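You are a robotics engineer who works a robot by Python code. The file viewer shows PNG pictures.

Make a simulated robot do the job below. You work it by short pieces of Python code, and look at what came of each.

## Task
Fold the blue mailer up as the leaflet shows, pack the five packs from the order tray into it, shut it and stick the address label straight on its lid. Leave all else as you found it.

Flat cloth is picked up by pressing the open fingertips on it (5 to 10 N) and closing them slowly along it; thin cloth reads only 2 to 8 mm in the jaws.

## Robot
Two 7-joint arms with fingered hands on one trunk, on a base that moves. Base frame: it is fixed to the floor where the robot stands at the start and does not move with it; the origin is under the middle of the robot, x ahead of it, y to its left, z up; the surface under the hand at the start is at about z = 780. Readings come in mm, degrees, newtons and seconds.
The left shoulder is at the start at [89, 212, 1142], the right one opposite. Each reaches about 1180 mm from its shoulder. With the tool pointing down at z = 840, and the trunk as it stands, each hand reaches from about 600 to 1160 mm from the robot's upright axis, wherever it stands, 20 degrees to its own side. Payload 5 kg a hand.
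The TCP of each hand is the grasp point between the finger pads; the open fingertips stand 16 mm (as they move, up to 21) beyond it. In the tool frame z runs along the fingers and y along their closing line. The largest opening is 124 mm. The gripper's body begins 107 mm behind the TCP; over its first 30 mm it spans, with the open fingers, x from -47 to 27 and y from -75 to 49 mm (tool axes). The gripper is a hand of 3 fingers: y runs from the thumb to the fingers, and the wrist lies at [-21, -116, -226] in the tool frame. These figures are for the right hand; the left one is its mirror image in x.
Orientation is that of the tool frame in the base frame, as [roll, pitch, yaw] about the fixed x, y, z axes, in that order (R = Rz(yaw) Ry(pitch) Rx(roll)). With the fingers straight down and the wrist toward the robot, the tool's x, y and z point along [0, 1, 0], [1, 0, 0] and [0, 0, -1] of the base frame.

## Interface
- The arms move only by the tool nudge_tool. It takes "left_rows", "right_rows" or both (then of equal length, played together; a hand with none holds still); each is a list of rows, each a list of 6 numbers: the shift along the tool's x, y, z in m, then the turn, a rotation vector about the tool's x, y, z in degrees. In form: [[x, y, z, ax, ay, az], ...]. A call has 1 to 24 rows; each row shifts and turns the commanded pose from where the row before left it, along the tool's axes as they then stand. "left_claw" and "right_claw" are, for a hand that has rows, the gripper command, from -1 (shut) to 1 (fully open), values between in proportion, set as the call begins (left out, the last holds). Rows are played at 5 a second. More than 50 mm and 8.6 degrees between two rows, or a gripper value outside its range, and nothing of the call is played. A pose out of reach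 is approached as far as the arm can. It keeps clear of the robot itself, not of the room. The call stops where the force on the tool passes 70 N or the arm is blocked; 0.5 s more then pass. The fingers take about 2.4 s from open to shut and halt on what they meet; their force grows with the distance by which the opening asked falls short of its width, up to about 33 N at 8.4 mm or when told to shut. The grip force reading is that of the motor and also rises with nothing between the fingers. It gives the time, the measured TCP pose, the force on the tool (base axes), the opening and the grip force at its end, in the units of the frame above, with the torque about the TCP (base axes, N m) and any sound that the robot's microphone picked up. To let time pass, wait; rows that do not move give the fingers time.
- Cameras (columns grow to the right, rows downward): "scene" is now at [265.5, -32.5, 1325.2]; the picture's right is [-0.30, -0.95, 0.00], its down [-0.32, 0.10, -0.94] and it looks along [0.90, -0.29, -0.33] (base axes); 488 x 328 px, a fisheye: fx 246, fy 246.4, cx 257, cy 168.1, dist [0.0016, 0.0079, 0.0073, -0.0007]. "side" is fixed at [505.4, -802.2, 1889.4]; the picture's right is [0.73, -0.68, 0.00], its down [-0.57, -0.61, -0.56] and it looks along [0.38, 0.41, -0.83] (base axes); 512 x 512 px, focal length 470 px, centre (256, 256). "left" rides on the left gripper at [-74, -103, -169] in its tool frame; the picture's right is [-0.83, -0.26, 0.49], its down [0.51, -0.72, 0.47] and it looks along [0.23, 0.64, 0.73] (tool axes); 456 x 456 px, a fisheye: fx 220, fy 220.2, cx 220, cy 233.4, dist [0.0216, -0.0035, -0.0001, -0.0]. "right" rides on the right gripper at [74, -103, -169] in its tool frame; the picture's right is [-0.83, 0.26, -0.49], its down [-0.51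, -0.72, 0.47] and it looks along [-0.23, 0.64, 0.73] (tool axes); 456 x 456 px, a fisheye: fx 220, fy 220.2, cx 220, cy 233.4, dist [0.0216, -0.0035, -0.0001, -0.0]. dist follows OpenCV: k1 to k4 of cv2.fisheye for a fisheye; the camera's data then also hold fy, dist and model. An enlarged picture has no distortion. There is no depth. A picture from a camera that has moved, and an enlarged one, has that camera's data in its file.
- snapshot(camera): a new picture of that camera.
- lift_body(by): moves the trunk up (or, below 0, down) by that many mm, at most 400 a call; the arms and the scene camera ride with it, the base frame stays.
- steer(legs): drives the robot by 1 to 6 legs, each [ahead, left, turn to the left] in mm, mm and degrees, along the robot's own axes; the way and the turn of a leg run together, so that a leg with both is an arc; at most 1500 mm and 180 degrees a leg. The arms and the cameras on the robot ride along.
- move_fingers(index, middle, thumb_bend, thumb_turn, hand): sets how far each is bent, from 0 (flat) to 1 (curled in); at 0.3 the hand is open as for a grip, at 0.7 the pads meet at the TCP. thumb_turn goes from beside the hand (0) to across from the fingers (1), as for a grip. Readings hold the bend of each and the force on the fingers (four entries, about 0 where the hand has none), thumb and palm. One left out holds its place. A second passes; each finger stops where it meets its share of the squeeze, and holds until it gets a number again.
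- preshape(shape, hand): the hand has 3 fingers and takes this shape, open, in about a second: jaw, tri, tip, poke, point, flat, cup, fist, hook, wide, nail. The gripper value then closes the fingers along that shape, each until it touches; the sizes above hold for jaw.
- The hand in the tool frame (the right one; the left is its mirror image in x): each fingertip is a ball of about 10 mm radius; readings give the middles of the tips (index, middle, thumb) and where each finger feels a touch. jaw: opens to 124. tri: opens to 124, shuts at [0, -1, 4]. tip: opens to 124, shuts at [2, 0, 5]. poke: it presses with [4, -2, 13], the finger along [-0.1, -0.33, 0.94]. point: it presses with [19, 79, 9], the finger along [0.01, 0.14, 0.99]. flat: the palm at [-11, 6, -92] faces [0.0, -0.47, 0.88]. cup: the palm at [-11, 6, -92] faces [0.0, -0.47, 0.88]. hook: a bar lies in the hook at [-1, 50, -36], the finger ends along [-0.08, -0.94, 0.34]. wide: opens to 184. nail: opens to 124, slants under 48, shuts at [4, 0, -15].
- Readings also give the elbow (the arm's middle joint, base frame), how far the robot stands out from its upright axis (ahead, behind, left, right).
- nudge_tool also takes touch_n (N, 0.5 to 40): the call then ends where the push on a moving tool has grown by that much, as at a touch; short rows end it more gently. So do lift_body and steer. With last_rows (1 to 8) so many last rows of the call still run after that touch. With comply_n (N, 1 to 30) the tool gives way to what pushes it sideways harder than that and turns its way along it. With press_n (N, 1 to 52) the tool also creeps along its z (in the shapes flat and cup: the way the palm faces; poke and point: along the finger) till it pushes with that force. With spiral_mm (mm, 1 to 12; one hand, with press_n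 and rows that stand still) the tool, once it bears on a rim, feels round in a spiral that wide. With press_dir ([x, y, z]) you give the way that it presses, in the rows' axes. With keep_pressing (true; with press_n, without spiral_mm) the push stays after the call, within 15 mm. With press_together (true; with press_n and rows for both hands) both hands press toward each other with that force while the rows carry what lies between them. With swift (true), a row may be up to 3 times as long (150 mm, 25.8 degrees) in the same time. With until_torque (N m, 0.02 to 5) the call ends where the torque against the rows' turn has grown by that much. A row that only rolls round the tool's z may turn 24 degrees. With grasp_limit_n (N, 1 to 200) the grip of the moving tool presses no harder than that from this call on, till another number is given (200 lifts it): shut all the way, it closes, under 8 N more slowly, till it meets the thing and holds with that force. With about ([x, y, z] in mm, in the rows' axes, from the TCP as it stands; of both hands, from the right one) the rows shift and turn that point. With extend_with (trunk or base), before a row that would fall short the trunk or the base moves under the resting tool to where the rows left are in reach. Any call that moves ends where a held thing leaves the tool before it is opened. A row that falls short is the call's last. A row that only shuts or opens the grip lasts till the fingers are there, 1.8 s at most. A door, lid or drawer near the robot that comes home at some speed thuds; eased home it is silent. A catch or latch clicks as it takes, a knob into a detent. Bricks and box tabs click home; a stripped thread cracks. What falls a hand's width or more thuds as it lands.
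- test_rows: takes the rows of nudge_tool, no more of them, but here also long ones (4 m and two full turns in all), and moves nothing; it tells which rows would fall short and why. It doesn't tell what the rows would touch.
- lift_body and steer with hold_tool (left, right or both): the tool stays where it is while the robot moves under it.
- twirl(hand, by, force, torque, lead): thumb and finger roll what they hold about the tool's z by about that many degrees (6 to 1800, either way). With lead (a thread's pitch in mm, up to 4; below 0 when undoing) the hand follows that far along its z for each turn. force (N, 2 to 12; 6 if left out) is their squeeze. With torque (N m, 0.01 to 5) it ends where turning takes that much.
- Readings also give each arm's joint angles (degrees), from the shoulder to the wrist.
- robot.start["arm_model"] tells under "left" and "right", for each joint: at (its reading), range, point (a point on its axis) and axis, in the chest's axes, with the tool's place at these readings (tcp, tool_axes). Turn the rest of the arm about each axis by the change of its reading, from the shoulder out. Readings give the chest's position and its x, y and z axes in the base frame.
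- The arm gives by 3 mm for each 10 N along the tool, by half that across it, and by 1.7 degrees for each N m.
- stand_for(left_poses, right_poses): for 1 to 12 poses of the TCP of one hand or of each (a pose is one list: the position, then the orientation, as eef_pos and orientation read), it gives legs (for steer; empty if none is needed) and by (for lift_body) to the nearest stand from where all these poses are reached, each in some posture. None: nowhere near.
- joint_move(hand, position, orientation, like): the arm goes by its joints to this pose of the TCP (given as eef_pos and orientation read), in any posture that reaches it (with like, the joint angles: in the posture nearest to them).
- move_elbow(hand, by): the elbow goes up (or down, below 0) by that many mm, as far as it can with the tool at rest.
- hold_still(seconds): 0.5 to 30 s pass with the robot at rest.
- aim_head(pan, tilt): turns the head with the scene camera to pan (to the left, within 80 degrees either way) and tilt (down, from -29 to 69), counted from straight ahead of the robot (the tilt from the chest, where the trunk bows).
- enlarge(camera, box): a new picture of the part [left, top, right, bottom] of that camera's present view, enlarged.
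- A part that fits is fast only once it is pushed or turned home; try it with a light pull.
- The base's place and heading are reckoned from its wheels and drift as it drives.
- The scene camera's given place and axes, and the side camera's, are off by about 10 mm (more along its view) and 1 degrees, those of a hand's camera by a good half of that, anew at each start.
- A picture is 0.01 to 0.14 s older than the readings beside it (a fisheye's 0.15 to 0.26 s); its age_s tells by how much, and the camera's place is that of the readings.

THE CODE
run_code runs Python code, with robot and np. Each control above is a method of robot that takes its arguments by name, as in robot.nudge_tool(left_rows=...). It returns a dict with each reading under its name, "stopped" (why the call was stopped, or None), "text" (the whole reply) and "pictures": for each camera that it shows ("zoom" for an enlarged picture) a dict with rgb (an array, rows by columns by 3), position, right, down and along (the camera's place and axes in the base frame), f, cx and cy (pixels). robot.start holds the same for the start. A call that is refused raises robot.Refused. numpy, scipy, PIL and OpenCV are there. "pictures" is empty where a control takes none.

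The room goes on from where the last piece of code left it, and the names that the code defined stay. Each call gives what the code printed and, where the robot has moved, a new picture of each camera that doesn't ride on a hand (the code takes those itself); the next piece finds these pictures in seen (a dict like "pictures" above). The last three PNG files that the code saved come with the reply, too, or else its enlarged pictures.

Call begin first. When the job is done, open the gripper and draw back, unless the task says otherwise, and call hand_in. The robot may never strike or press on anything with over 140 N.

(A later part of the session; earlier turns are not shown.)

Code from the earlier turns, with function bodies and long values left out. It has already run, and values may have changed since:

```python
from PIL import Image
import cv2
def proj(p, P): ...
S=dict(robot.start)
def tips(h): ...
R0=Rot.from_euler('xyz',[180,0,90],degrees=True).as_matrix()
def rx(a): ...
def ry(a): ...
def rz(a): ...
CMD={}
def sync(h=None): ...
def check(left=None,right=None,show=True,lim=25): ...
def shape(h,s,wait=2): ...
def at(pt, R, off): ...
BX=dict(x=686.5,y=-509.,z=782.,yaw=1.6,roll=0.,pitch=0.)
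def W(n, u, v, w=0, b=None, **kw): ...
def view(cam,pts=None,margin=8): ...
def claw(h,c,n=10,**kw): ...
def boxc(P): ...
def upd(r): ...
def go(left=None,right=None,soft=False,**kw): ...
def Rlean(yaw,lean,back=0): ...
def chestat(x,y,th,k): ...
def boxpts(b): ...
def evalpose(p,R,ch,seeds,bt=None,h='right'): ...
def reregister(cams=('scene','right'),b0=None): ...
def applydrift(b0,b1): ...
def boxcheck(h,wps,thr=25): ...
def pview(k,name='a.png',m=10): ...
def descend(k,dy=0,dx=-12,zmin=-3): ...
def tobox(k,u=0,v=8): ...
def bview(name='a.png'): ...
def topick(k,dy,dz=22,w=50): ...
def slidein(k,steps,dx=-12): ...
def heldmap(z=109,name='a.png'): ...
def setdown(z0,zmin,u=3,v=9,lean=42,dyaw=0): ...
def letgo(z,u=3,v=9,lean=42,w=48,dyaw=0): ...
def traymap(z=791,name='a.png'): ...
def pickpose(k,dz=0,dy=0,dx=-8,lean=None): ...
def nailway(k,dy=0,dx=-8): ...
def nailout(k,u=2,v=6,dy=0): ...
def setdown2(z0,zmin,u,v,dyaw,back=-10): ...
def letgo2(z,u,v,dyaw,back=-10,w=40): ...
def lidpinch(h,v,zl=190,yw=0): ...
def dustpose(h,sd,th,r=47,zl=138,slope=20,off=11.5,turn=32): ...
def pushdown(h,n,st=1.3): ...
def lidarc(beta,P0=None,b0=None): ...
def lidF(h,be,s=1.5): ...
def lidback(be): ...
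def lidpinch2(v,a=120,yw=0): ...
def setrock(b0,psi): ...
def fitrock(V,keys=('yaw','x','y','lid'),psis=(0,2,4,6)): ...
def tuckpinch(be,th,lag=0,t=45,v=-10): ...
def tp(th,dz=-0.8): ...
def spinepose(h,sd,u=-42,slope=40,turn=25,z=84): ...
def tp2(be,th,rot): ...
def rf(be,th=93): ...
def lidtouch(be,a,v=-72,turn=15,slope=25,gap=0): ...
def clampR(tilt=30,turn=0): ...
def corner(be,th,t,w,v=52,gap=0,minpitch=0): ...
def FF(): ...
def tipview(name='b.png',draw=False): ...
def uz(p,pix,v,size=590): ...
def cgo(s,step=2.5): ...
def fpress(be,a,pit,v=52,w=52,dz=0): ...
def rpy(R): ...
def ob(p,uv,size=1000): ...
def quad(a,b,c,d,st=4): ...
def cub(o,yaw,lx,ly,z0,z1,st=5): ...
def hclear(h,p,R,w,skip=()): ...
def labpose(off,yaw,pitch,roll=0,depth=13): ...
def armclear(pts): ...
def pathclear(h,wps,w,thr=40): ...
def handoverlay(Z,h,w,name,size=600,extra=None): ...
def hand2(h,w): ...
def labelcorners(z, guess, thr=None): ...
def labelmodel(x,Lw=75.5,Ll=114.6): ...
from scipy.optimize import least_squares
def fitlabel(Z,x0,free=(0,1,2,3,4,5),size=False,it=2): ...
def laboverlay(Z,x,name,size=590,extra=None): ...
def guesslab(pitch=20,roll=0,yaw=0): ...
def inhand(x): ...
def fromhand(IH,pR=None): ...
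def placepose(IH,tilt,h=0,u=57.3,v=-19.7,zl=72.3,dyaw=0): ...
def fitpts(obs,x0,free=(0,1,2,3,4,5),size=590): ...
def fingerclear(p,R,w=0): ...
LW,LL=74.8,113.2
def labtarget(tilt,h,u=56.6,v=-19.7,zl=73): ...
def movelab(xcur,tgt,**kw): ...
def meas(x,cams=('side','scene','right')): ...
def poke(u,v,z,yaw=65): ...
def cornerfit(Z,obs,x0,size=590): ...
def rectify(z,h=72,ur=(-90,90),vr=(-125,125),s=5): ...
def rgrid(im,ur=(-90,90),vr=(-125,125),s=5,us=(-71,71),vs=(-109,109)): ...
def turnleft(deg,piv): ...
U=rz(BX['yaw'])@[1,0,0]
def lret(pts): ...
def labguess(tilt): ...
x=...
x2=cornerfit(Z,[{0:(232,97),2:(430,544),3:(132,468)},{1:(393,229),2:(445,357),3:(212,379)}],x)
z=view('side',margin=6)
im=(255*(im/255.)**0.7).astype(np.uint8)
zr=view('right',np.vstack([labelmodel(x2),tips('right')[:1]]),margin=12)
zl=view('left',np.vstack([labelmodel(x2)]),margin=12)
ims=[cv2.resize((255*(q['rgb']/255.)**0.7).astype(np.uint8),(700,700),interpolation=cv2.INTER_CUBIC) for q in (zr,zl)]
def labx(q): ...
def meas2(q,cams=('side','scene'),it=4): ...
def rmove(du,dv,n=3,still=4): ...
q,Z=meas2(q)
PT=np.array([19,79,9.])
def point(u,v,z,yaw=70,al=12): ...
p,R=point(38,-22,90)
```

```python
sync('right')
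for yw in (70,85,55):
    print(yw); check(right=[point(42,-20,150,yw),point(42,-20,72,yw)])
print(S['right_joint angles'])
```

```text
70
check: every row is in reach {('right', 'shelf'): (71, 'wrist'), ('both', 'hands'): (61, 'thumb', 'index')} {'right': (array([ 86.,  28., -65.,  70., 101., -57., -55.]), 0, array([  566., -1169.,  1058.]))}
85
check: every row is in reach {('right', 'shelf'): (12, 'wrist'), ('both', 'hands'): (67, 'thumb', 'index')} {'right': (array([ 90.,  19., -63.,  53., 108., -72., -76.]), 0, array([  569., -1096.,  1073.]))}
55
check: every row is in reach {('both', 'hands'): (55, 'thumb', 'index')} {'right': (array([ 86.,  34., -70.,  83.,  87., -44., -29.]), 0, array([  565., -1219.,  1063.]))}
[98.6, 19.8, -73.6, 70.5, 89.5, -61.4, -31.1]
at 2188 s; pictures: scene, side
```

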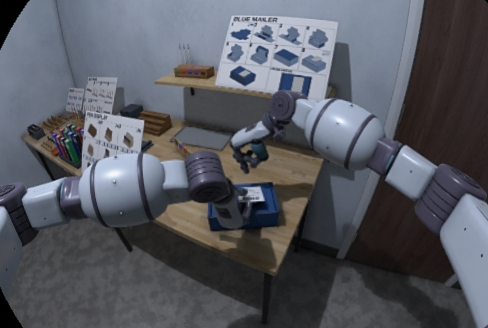

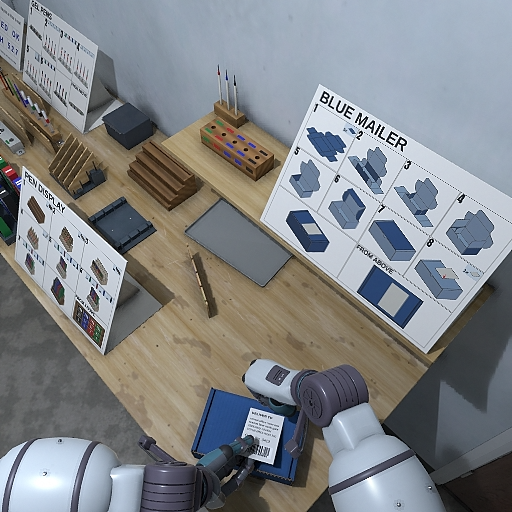

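```python
go(right=point(42,-20,150,68),step=15,astep=4,quiet=True)
shape('right','point',wait=0.5)
print(boxc(tips('right')).round(1))
q,Z=meas2(q)
```

```text
right point [[19.9, 78.4, -0.5], [-13.8, -7.7, -68.7], [23.2, 36.3, -31.6]]
[[  40.9  -23.3  158.3]
 [  36.  -127.2  206.9]
 [  20.3  -66.4  179.9]]
far edge u,v, dyaw, tilt [ 49.  -25.4  -1.8  20.9] rms 0.21
at 2192 s; pictures: scene, side, b.png
```

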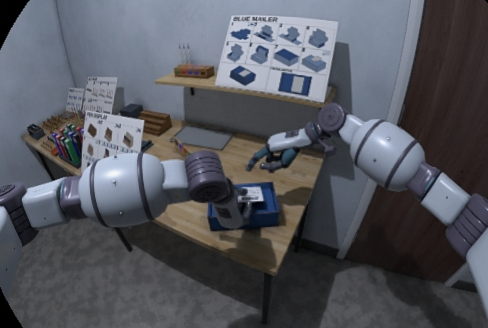

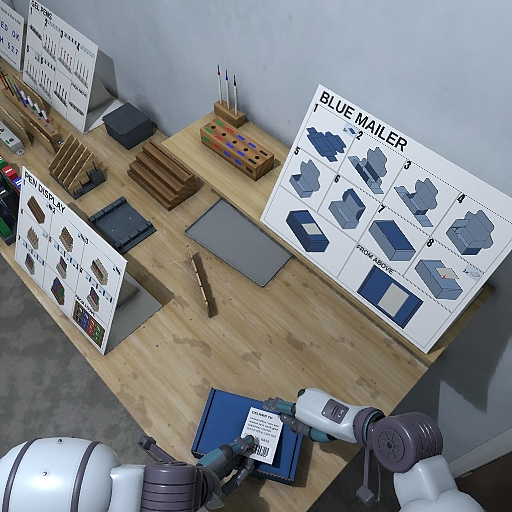

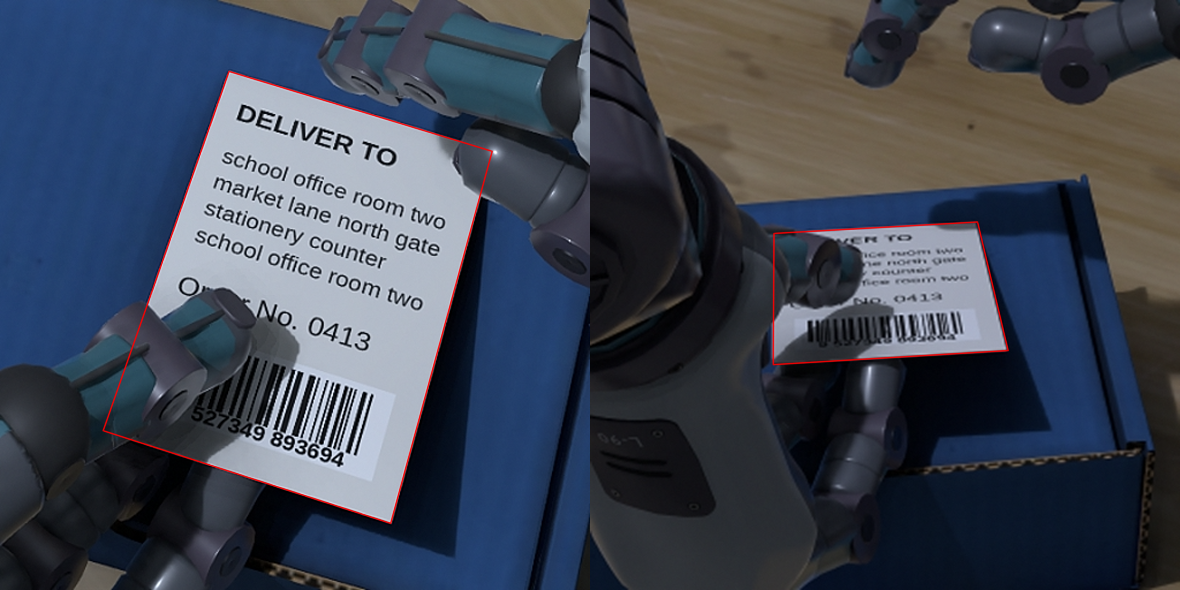

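```python
def tipto(u,v,z,step=10,still=3):
    sync('right'); d=W('base',u,v,z)-tips('right')[0]; return go(right=(CMD['right'][0]+d,None),step=step,still=still,quiet=True)
tipto(40.5,-24,100,step=12); print(boxc(tips('right')).round(1))
tipto(40.5,-24,88.5,step=4); print(boxc(tips('right')).round(1),S['right_mean force'])
r=upd(robot.nudge_tool(right_rows=[[0]*6]*8,press_n=2.5,press_dir=list(CMD['right'][1].T@[0,0,-1]),keep_pressing=True))
print('R',boxc(tips('right'))[0].round(1),S['right_fingertips'][0],S['right_touch'],(np.array(S['right_mean force'])@rz(BX['yaw'])).round(1),S.get('right_still pressing with'),'L',S['left_finger forces'])
q,Z=meas2(q+[0,0,-1,0])
```

```text
[[  40.3  -23.4  102.9]
 [  35.4 -127.3  151.5]
 [  19.7  -66.5  124.5]]
[[  40.   -25.    87.9]
 [  35.1 -129.   136.5]
 [  19.4  -68.1  109.5]] [-0.15, 0.1, 0.15]
R [ 40.7 -23.6  84.6] [19.9, 78.4, -0.5] [[22.3, 76.4, 6.8], None, None] [ 0.4 -0.2  1.6] 2.5 L [0.2, 0.2, 0.1, 0.0, 0.1, 0.1]
far edge u,v, dyaw, tilt [ 48.8 -25.4  -1.9  20.7] rms 0.2
at 2197 s; pictures: scene, side, b.png
```

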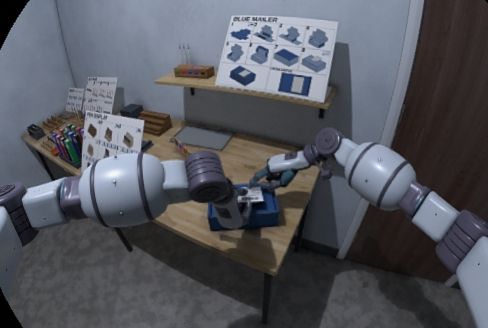

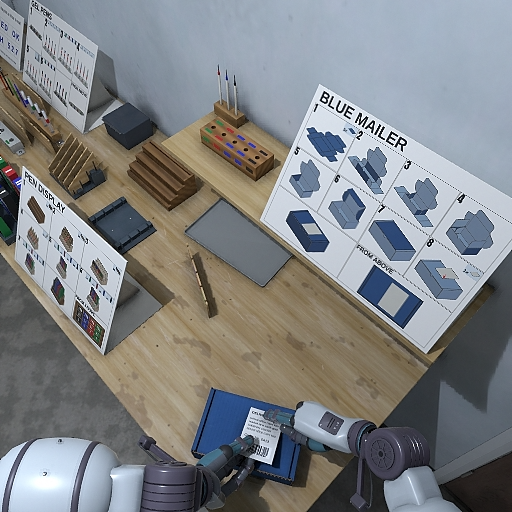

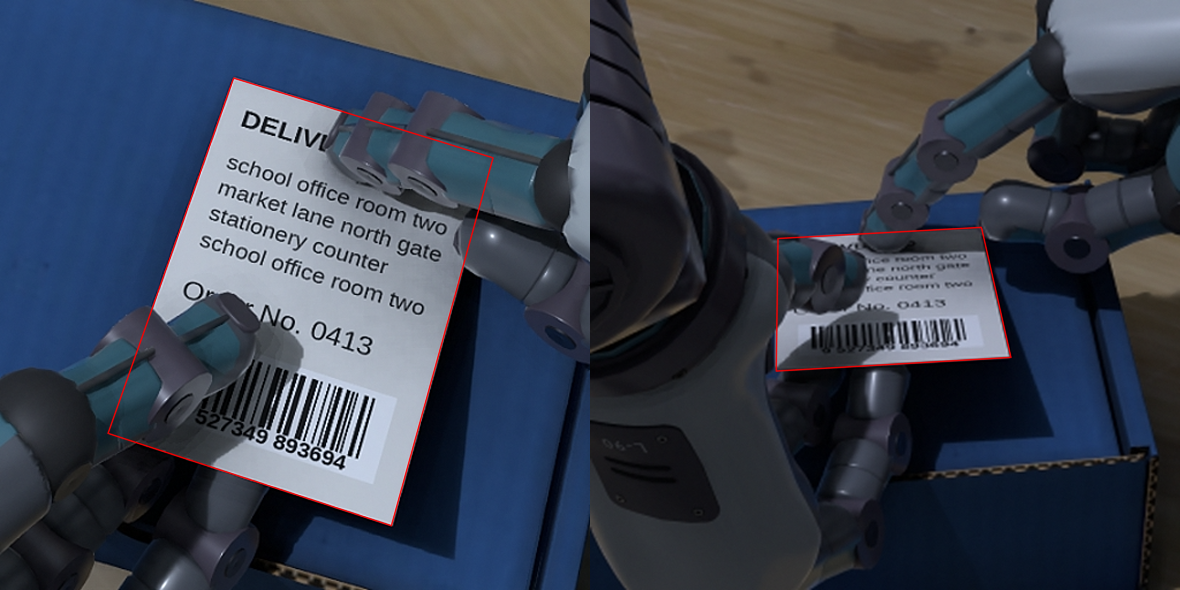

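```python
def rmove(du,dv,n=2.5,still=3):
    sync('right'); d=rz(BX['yaw'])@[du,dv,0]
    r=go(right=(CMD['right'][0]+d,None),step=1.2,still=still,quiet=True,press_n=n,press_dir=list(CMD['right'][1].T@[0,0,-1]),keep_pressing=True)
    print('R',boxc(tips('right'))[0].round(1),S['right_fingertips'][0],(np.array(S['right_mean force'])@rz(BX['yaw'])).round(1),S.get('right_still pressing with'),'L',S['left_finger forces'])
rmove(6.5,4.8)
q,Z=meas2(q+[5,3.5,1.5,0])
```

```text
R [ 47.2 -18.9  83.3] [18.5, 77.5, -1.0] [ 0.1 -0.3  1.4] 2.5 L [0.1, 0.0, 0.0, 0.0, 0.0, 0.0]
far edge u,v, dyaw, tilt [ 48.4 -25.   -2.1  21.1] rms 0.1
at 2200 s; pictures: scene, side, b.png
```

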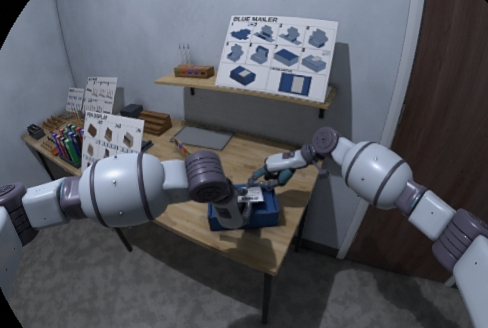

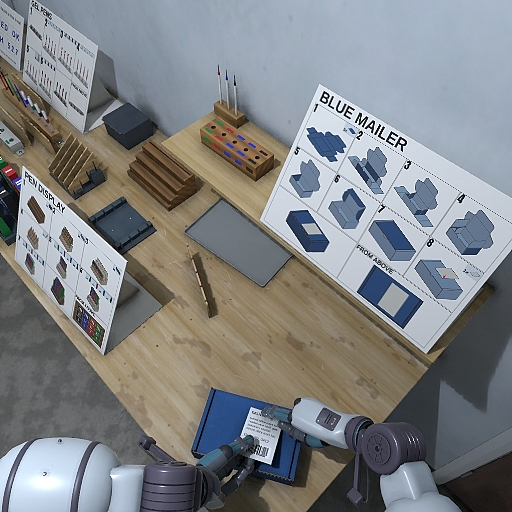

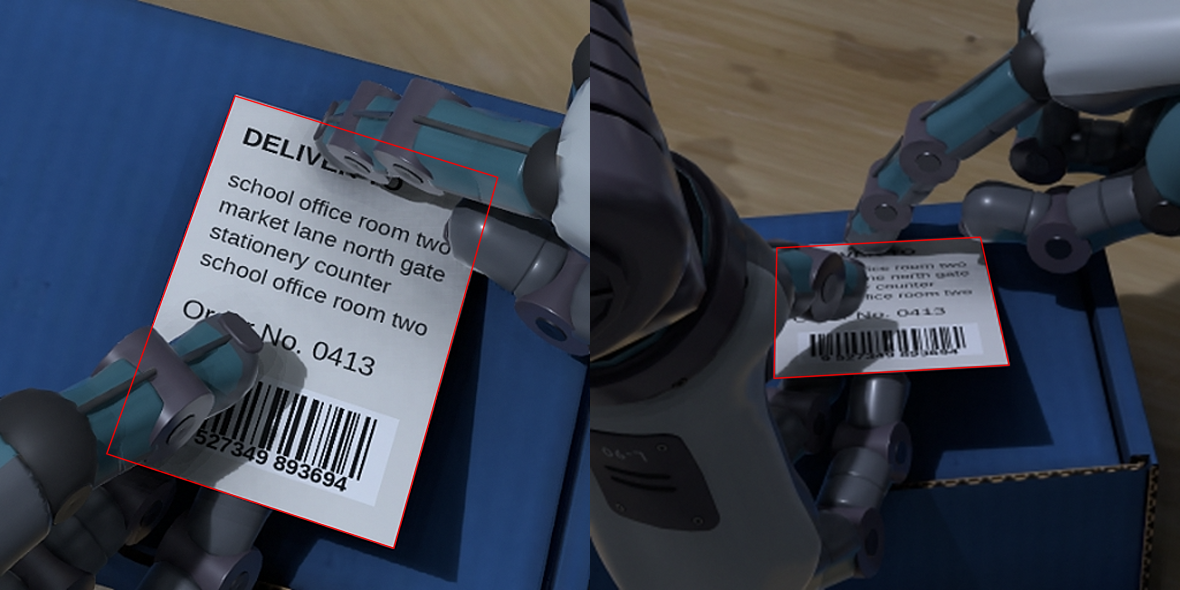

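```python
sync('right')
go(right=(CMD['right'][0]+[0,0,20],None),step=5,quiet=True)
claw('left',-1,9,grasp_limit_n=7)
go(left=(CMD['left'][0]+[0,0,3],None),step=1.5,quiet=True,still=2)
x,Z=meas(labx(q+[0,0,-0.5,1]),cams=('side','scene')); print(S['left_mean force'])
```

```text
left claw -1 w 0.0 grip 6.6 [[-8.4, 5.2, 4.1], [15.8, 4.6, 5.0], [-0.4, -12.3, 3.6]] [3.5, 2.3, 0.1, 0.0, 6.0, 0.0] None
label [ 666.5 -601.5  877.8   34.8   22.8   -4.6   74.8  113.2] rms 0.39 [[14, 32, 26, 29], [19, 38, 26, 7]]
[[48.2, 15.9, 71.2], [50.1, -58.6, 76.7], [-54.3, -58.1, 120.5], [-56.2, 16.5, 115.0]] dyaw -0.3
[-0.15, -0.22, 0.39]
at 2204 s; pictures: scene, side, b.png
```

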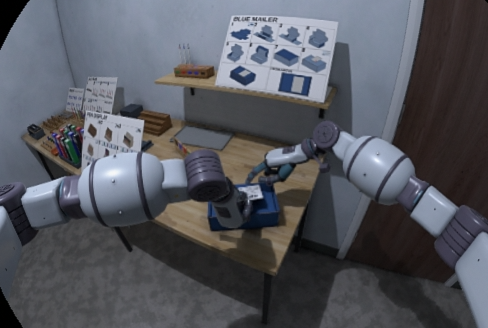

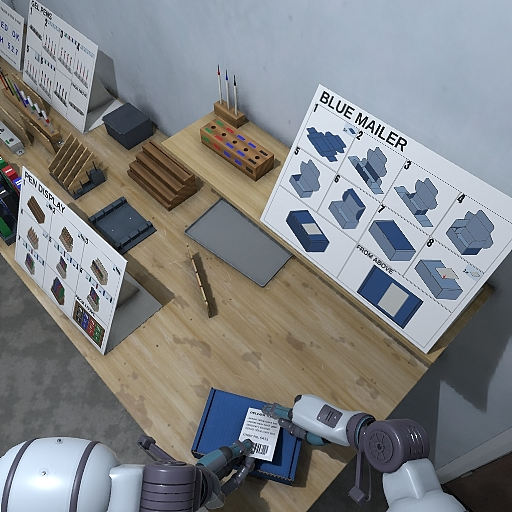

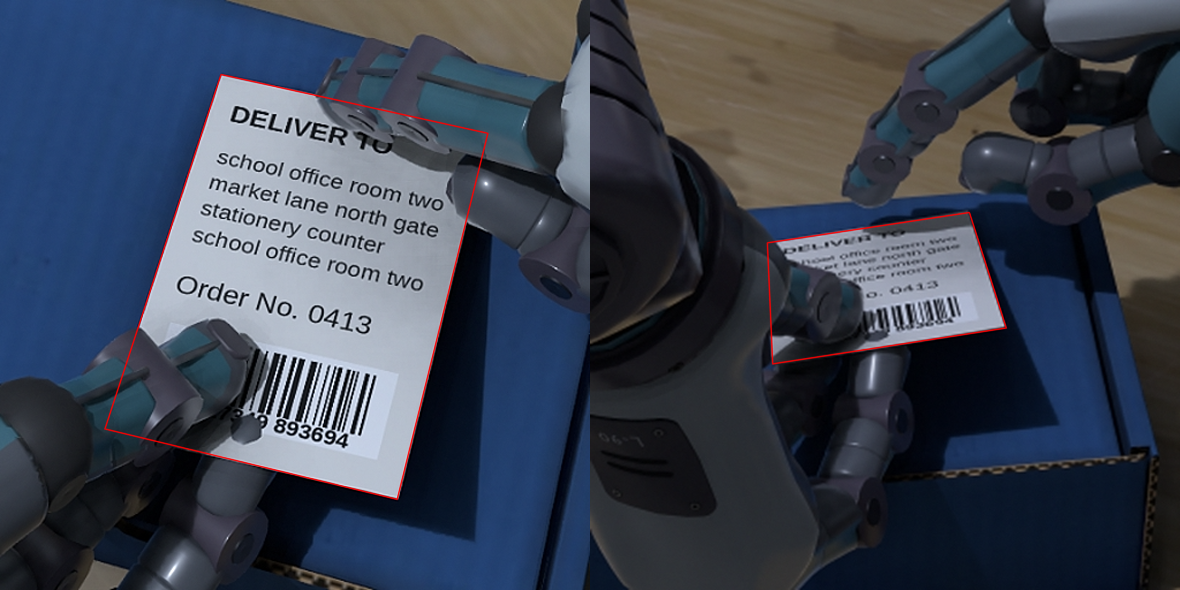

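```python
xL=x
for tl in (20,21,22,23,24,25,26):
    tgt=labtarget(tl,0.7,u=57,zl=71)
    Rc_=rz(xL[3])@ry(xL[4])@rx(xL[5]); D=tgt[1]@Rc_.T; p,R=CMD['left']
    pn=tgt[0]+D@(p-xL[:3]); Rn=D@R; c=fingerclear(pn,Rn); print(tl,c)
    if c[0]>=3: break
xL=movelab(xL,tgt,step=1.5,astep=1)
x,Z=meas(xL,cams=('side','scene')); xL=x
```

```text
20 (np.float64(-1.0), 'middle', array([-65.,  -6.,  85.]))
21 (np.float64(1.1), 'middle', array([-64.,  -6.,  87.]))
22 (np.float64(3.1), 'middle', array([-80.,   1.,  86.]))
finger clearance (np.float64(3.1), 'middle', array([-80.,   1.,  86.]))
[-0.24, 0.17, 0.11] None
label [ 672.8 -596.4  875.2   35.1   22.5    0.2   74.8  113.2] rms 0.17 [[15, 29, 25, 30], [17, 35, 25, 0]]
[[57.4, 17.0, 71.7], [57.3, -57.8, 71.5], [-47.3, -57.8, 114.8], [-47.2, 17.0, 115.0]] dyaw -0.0
at 2206 s; pictures: scene, side, b.png
```

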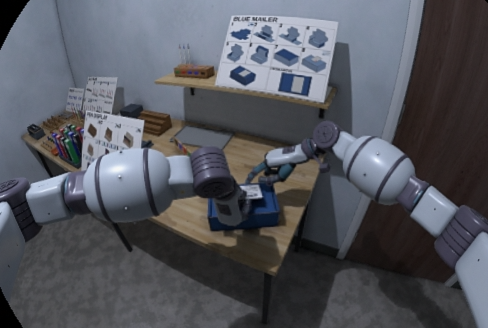

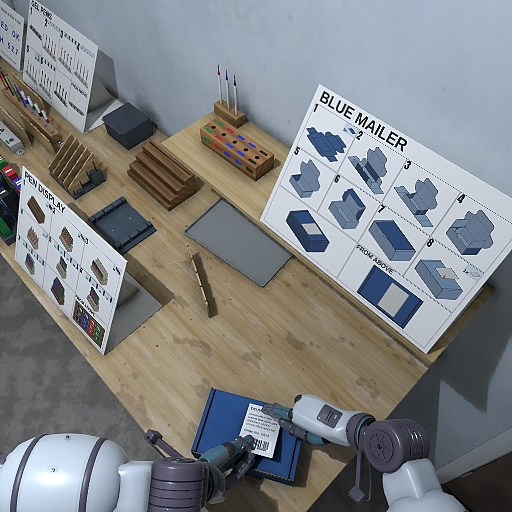

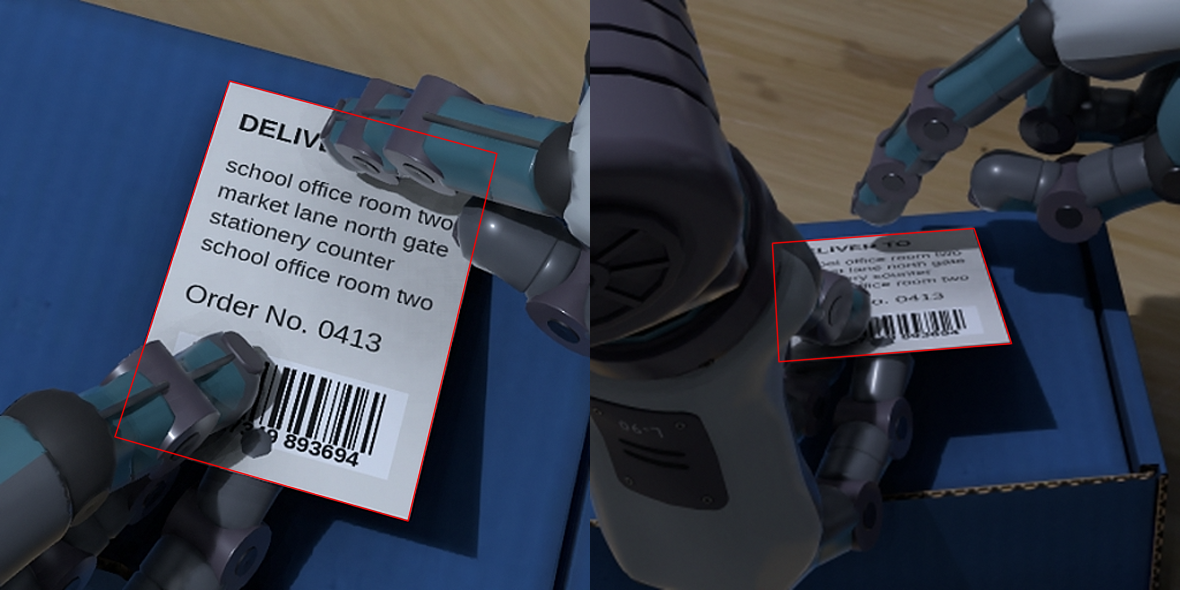

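```python
tipto(49,-18.5,92,step=4); print(boxc(tips('right'))[0].round(1))
tipto(49,-18.5,88,step=2); print(boxc(tips('right'))[0].round(1),S['right_mean force'])
r=upd(robot.nudge_tool(right_rows=[[0]*6]*10,press_n=3,press_dir=list(CMD['right'][1].T@[0,0,-1]),keep_pressing=True))
def st(): print('R',boxc(tips('right'))[0].round(1),S['right_fingertips'][0],(np.array(S['right_contact_force'])@rz(BX['yaw'])).round(1),S.get('right_still pressing with'),'L',S['left_finger forces'],S['left_bend'])
st()
claw('left',-1,4,grasp_limit_n=3)
r=upd(robot.move_fingers(hand='left',thumb_bend=0.6)); st()
q,Z=meas2([57,-20.4,0,22])
p0,R0L=CMD['left']; print(boxc(tips('left')).round(1))
for du in range(0,-60,-6):
    for dz in np.arange(0,-30,-0.5):
        c=fingerclear(p0+U*du+[0,0,dz],R0L)
        if c[0]<3: break
    print(du,dz,c)
```

```text
[ 49.6 -18.6  92.1]
[ 46.9 -19.5  88.7] [0.12, -0.28, -0.1]
R [ 48.4 -18.7  84.5] [17.8, 77.9, 0.3] [ 0.8 -0.1  3.7] 3 L [2.9, 2.9, 0.0, 0.0, 5.5, 0.0] [0.71, 0.71, 0.69, 1.0]
left claw -1 w 0.0 grip 2.8 [[-9.0, 4.8, 4.7], [16.2, 5.0, 4.7], [-0.8, -13.2, 3.2]] [1.7, 1.5, 0.0, 0.0, 2.8, 0.1] None
R [ 47.2 -17.3  84.7] [19.7, 78.7, -0.1] [0.2 0.7 2.4] 3 L [0.3, 0.1, 0.1, 0.1, 0.0, 0.1] [0.71, 0.71, 0.67, 1.0]
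far edge u,v, dyaw, tilt [ 55.9 -24.4  -2.5  23.1] rms 0.19
[[-30.8   9.4 101.3]
 [-40.9 -13.2 103.1]
 [-24.6   0.7 120.7]]
0 -0.5 (np.float64(2.7), 'middle', array([-80.,   1.,  85.]))
-6 -0.5 (np.float64(2.7), 'middle', array([-70.,  -6.,  88.]))
-12 -1.5 (np.float64(2.5), 'middle', array([-76.,  -6.,  87.]))
-18 -5.0 (np.float64(2.7), 'middle', array([-82.,  -6.,  84.]))
-24 -9.0 (np.float64(2.7), 'index', array([-77.,  18.,  87.]))
-30 -9.5 (np.float64(2.6), 'indextip', array([-63.,   9.,  86.]))
-36 -9.5 (np.float64(2.6), 'indextip', array([-69.,   9.,  86.]))
-42 -10.0 (np.float64(2.5), 'indextip', array([-75.,   9.,  86.]))
-48 -13.0 (np.float64(2.9), 'indextip', array([-81.,   9.,  83.]))
-54 -29.5 (np.float64(4.3), 'thumb', array([-82.,   0.,  86.]))
at 2213 s; pictures: scene, side, b.png
```

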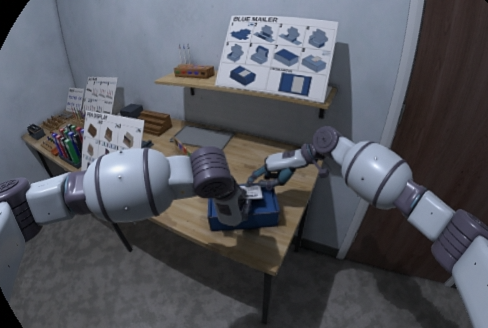

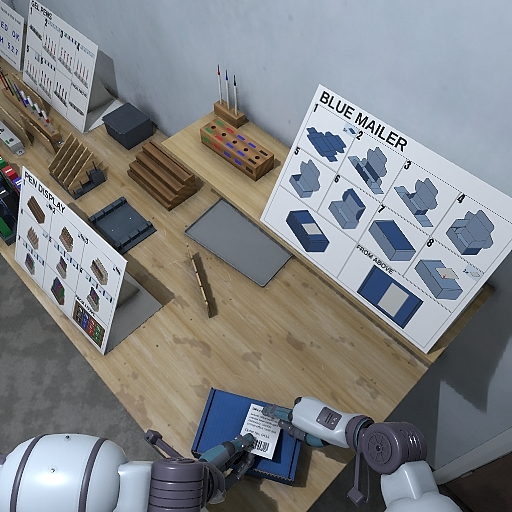

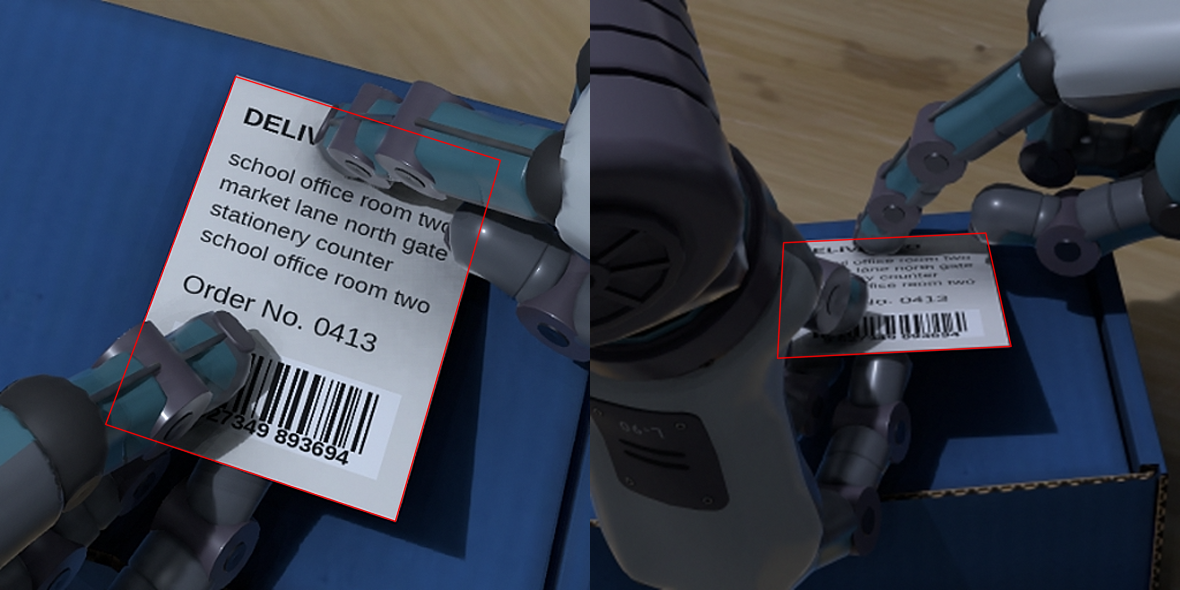

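```python
upd(robot.hold_still(seconds=1.2)); st(); print(np.array(S['right_mean force'])@rz(BX['yaw']),S['right_touch'],S['left_touch'])
q,Z=meas2(q)
x=fitlabel(Z,labx(q),it=1); print(boxc(labelmodel(x,LW,LL)).round(1))
zr=view('right',np.vstack([labelmodel(x)[:2],tips('right')[:1]]),margin=8); zl=view('left',np.vstack([labelmodel(x)[:2],tips('right')[:1]]),margin=12)
ims=[cv2.resize((255*(k['rgb']/255.)**0.7).astype(np.uint8),(700,700),interpolation=cv2.INTER_CUBIC) for k in (zr,zl)]
Image.fromarray(np.hstack(ims)).save('c.png')
```

```text
R [ 48.  -19.6  85.8] [19.0, 77.6, -1.4] [0.8 1.  2.5] 3 L [0.3, 0.1, 0.0, 0.0, 0.1, 0.0] [0.71, 0.71, 0.62, 1.0]
[0.6 0.5 3. ] [[22.0, 75.2, 5.8], None, None] None
far edge u,v, dyaw, tilt [ 56.1 -24.2  -2.4  23.1] rms 0.61
label [ 673.1 -598.2  875.3   32.8   23.2    1.1   74.8  113.2] rms 0.96 [[14, 28, 25, 27], [0, 31, 25, 6]]
[[ 58.   13.2  71.6]
 [ 54.5 -61.5  70.3]
 [-49.5 -57.3 115. ]
 [-46.   17.4 116.3]]
at 2214 s; pictures: scene, side, b.png, c.png
```

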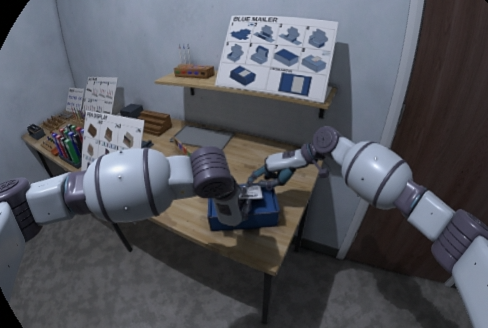

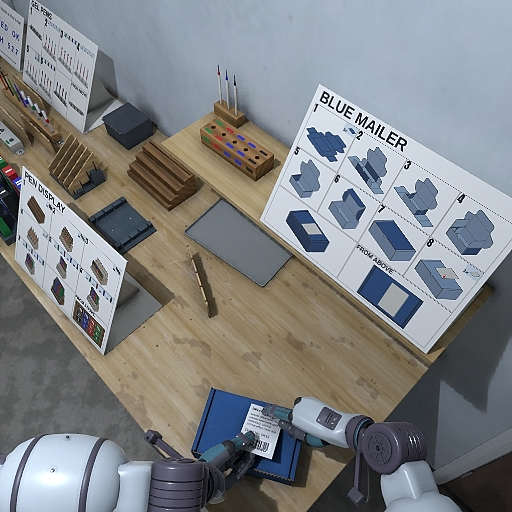

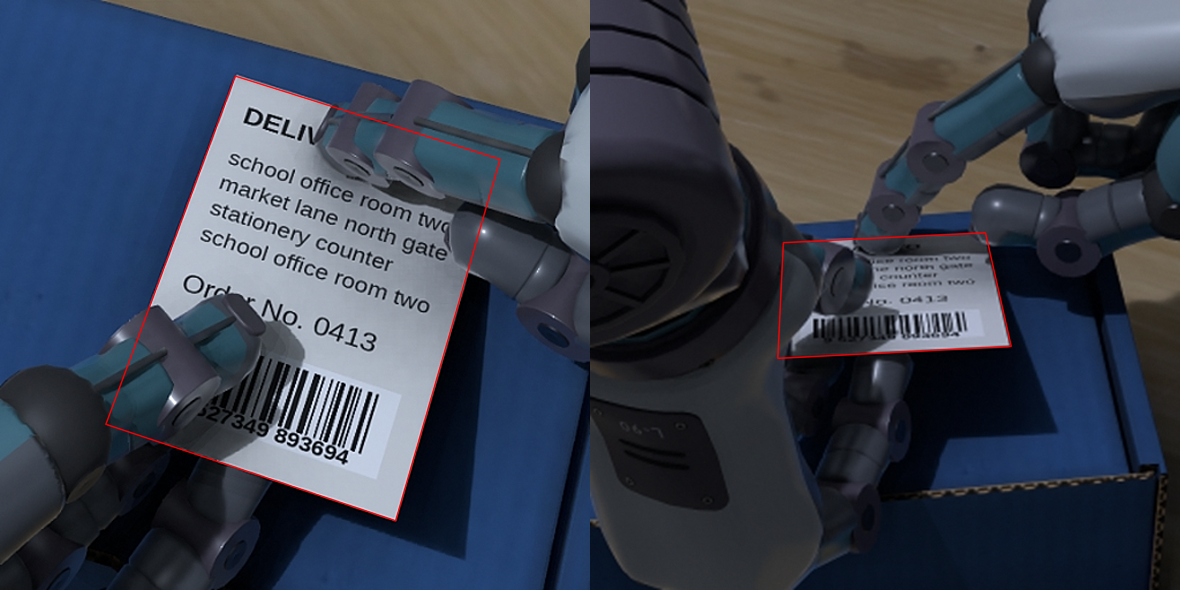

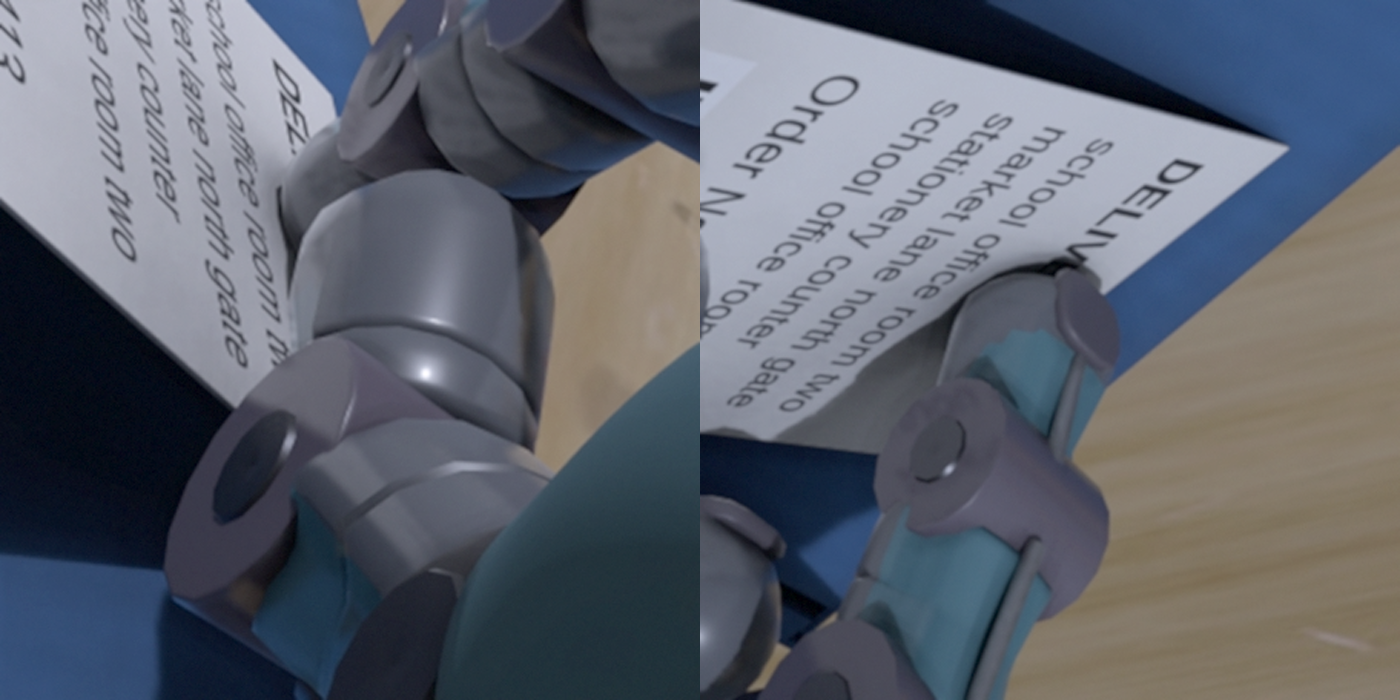

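```python
r=upd(robot.move_fingers(hand='left',thumb_bend=0.7)); upd(robot.hold_still(seconds=1)); st()
q,Z=meas2(q)
rmove(0,4,n=3)
q,Z=meas2(q+[0,2,1.2,0])
```

```text
R [ 48.3 -21.   86. ] [19.0, 76.9, -0.2] [0.9 0.6 3.2] 3 L [0.3, 0.2, 0.1, 0.0, 0.0, 0.0] [0.71, 0.71, 0.64, 1.0]
far edge u,v, dyaw, tilt [ 56.1 -24.3  -2.4  22.9] rms 0.21
R [ 48.5 -16.4  86. ] [19.0, 76.9, -0.2] [ 0.2 -1.   2.6] 3 L [0.1, 0.2, 0.1, 0.0, 0.0, 0.0]
far edge u,v, dyaw, tilt [ 54.8 -23.3  -3.8  23.2] rms 0.16
at 2218 s; pictures: scene, side, b.png
```

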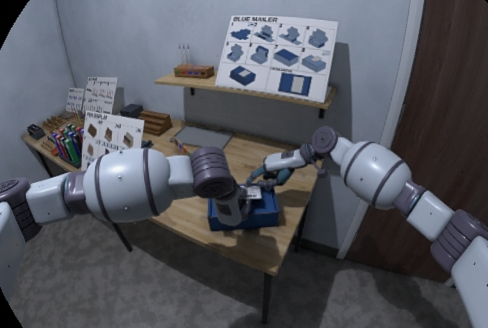

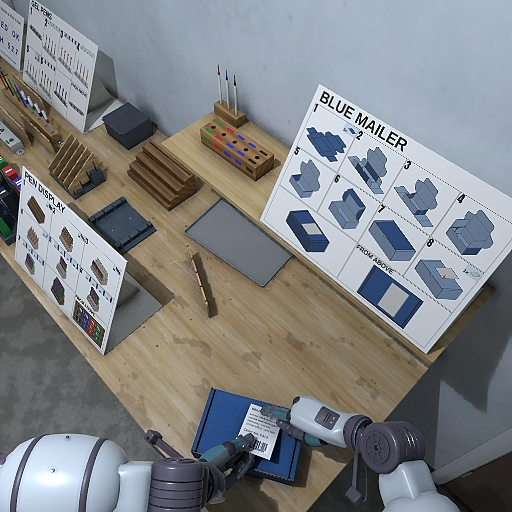

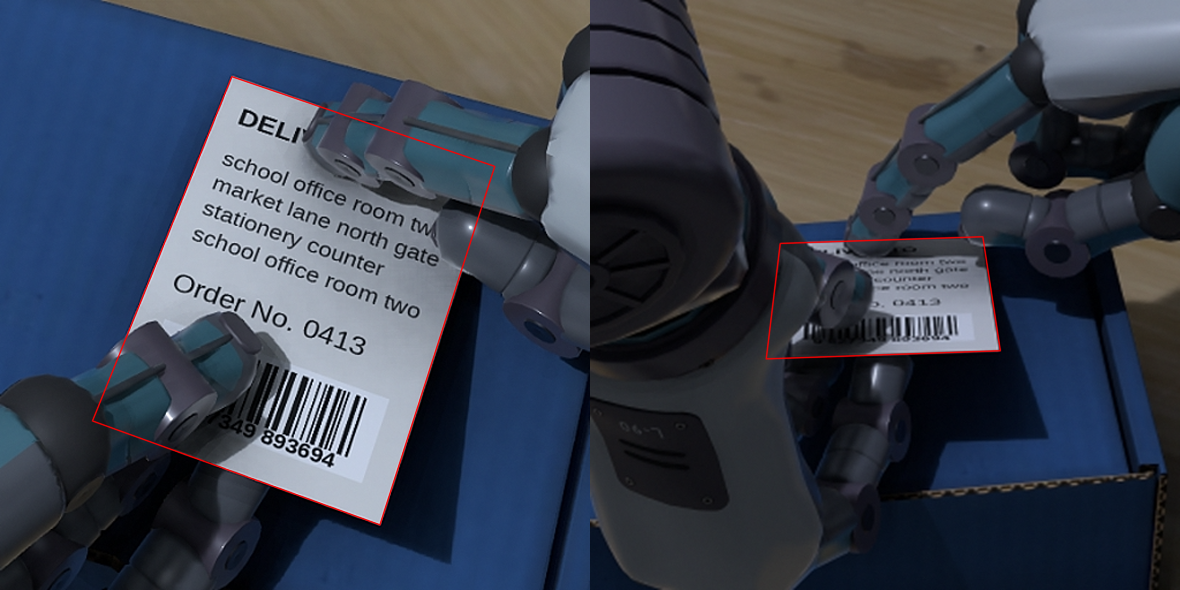

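```python
claw('left',-1,8,grasp_limit_n=10); st()
q,Z=meas2(q)
piv=tips('right')[0]+U*(-3)
turnleft(-q[2],piv); st(); print(np.array(S['left_mean force'])@rz(BX['yaw']))
q,Z=meas2(q*[1,1,0,1])
```

```text
left claw -1 w 0.0 grip 9.9 [[-8.1, 4.4, 3.6], [15.4, 5.0, 5.0], [-0.5, -12.3, 3.3]] [5.2, 4.0, 0.0, 0.1, 8.8, 0.0] None
R [ 48.4 -14.4  84.7] [18.9, 78.3, 0.4] [ 0.5 -0.6  2.7] 3 L [5.2, 4.0, 0.0, 0.1, 8.8, 0.0] [0.71, 0.71, 0.69, 1.0]
far edge u,v, dyaw, tilt [ 54.2 -22.8  -3.6  23.1] rms 0.16
R [ 47.7 -14.5  85.7] [19.3, 78.3, -1.1] [ 1.2 -0.1  1.3] 3 L [5.1, 4.2, 0.0, 0.0, 9.2, 0.0] [0.71, 0.71, 0.69, 1.0]
[-0.6  0.1 -0.1]
far edge u,v, dyaw, tilt [ 53.8 -23.   -0.7  23.4] rms 0.18
at 2223 s; pictures: scene, side, b.png
```

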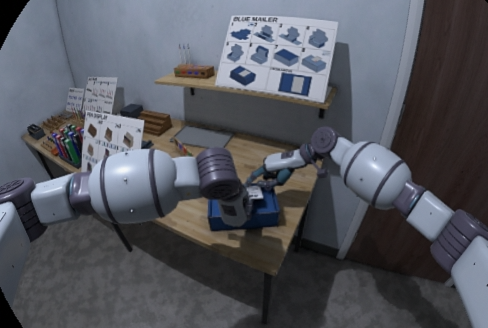

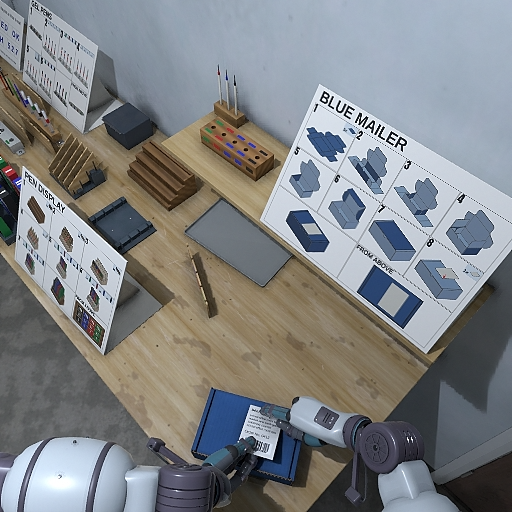

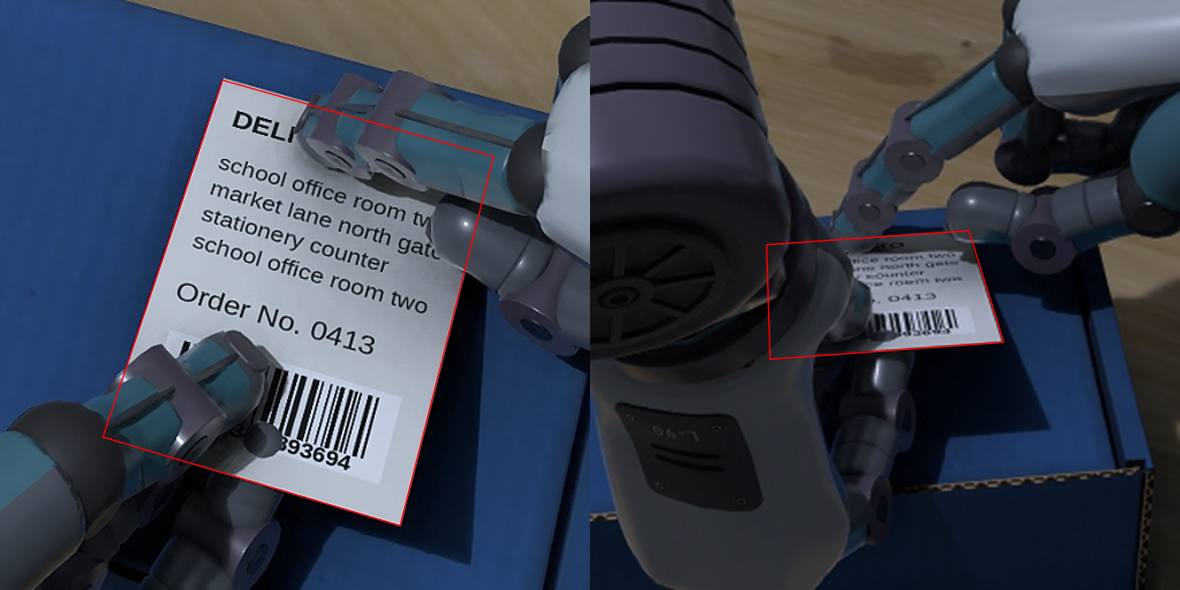

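```python
p,R=CMD['left']; D=rz(0.9); piv=W('base',45,-15,75)
go(left=(piv+D@(p-piv)+U*3.2,D@R),step=1,astep=0.5,still=3,quiet=True); st(); print(np.array(S['left_mean force'])@rz(BX['yaw']))
q,Z=meas2(q+[2.5,0,0.7,0])
r=upd(robot.move_fingers(hand='left',thumb_bend=0.6)); upd(robot.hold_still(seconds=0.6)); st()
q,Z=meas2(q)
```

```text
R [ 48.8 -15.1  85.6] [18.8, 78.2, -0.2] [ 1.9 -1.1  3.3] 3 L [5.5, 4.5, 0.1, 0.0, 9.5, 0.0] [0.71, 0.71, 0.69, 1.0]
[-4.1  0.3  1.3]
far edge u,v, dyaw, tilt [ 54.9 -23.   -0.4  23.7] rms 0.15
R [ 48.7 -14.9  85.5] [18.8, 78.2, -0.2] [ 1.1 -0.   3.2] 3 L [0.3, 0.3, 0.0, 0.0, 0.1, 0.0] [0.71, 0.71, 0.61, 1.0]
far edge u,v, dyaw, tilt [ 54.1 -22.9  -0.7  25.1] rms 0.11
at 2226 s; pictures: scene, side, b.png
```

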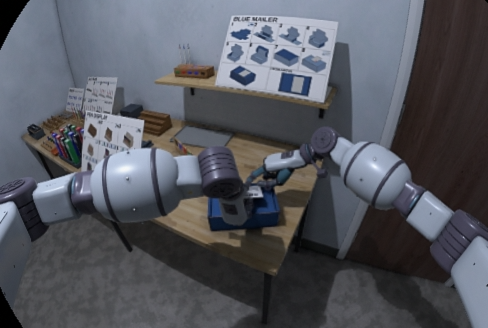

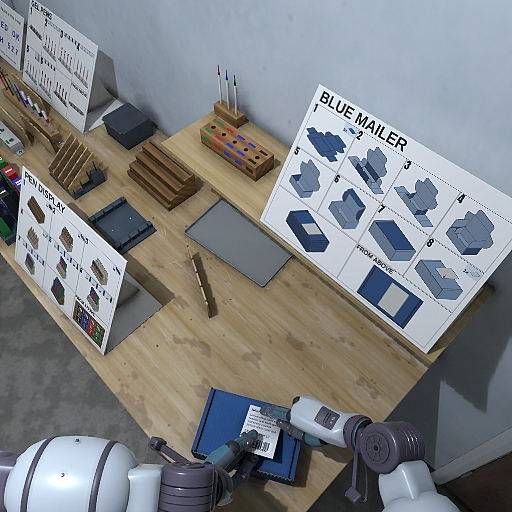

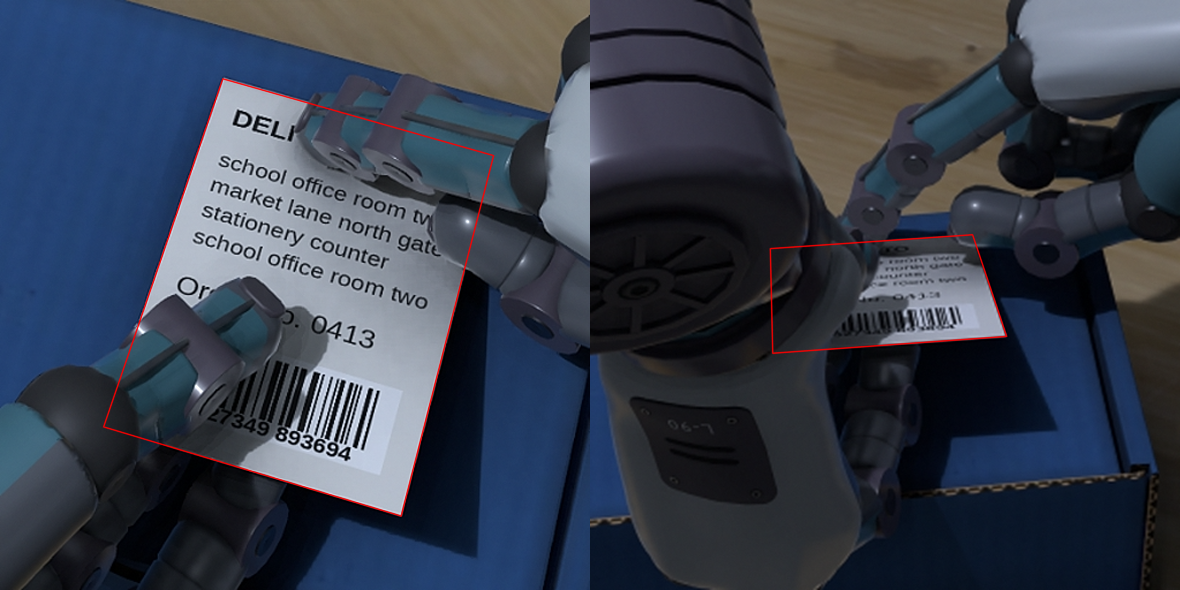

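```python
p0,R0L=CMD['left']; print(boxc(tips('left')).round(1)); PATH={}
for du in range(0,-62,-7):
    for dz in np.arange(0,-30,-0.5):
        c=fingerclear(p0+U*du+[0,0,dz],R0L)
        if c[0]<2.5: break
    PATH[du]=dz+0.5; print(du,dz,c)
r=lret([(-7,PATH[-7]),(-14,PATH[-14])])
q,Z=meas2(q+[0,0,0,-3.5])
```

```text
[[-27.    4.  102. ]
 [-34.1 -19.1 105.4]
 [-16.6  -5.  130.9]]
0 0.0 (np.float64(1.9), 'middle', array([-78.,  -9.,  86.]))
-7 -1.0 (np.float64(2.2), 'middle', array([-68., -15.,  88.]))
-14 -1.5 (np.float64(2.3), 'middle', array([-75., -15.,  87.]))
-21 -5.5 (np.float64(2.4), 'middle', array([-82., -15.,  83.]))
-28 -10.0 (np.float64(2.1), 'indextip', array([-59.,   3.,  86.]))
-35 -10.0 (np.float64(2.1), 'indextip', array([-66.,   3.,  86.]))
-42 -10.0 (np.float64(2.2), 'indextip', array([-73.,   3.,  86.]))
-49 -13.5 (np.float64(2.1), 'indextip', array([-80.,   3.,  82.]))
-56 -29.5 (np.float64(4.2), 'thumb', array([-82.,  -6.,  86.]))
None L [-0.2 -0.2 -0.8] [0.1, 0.0, 0.0, 0.0, 0.0, 0.0] R [ 47.8 -15.8  84.4] [0.4 0.6 2.5] 3 None
far edge u,v, dyaw, tilt [ 53.2 -23.9  -0.3  21.7] rms 0.17
at 2229 s; pictures: scene, side, b.png
```

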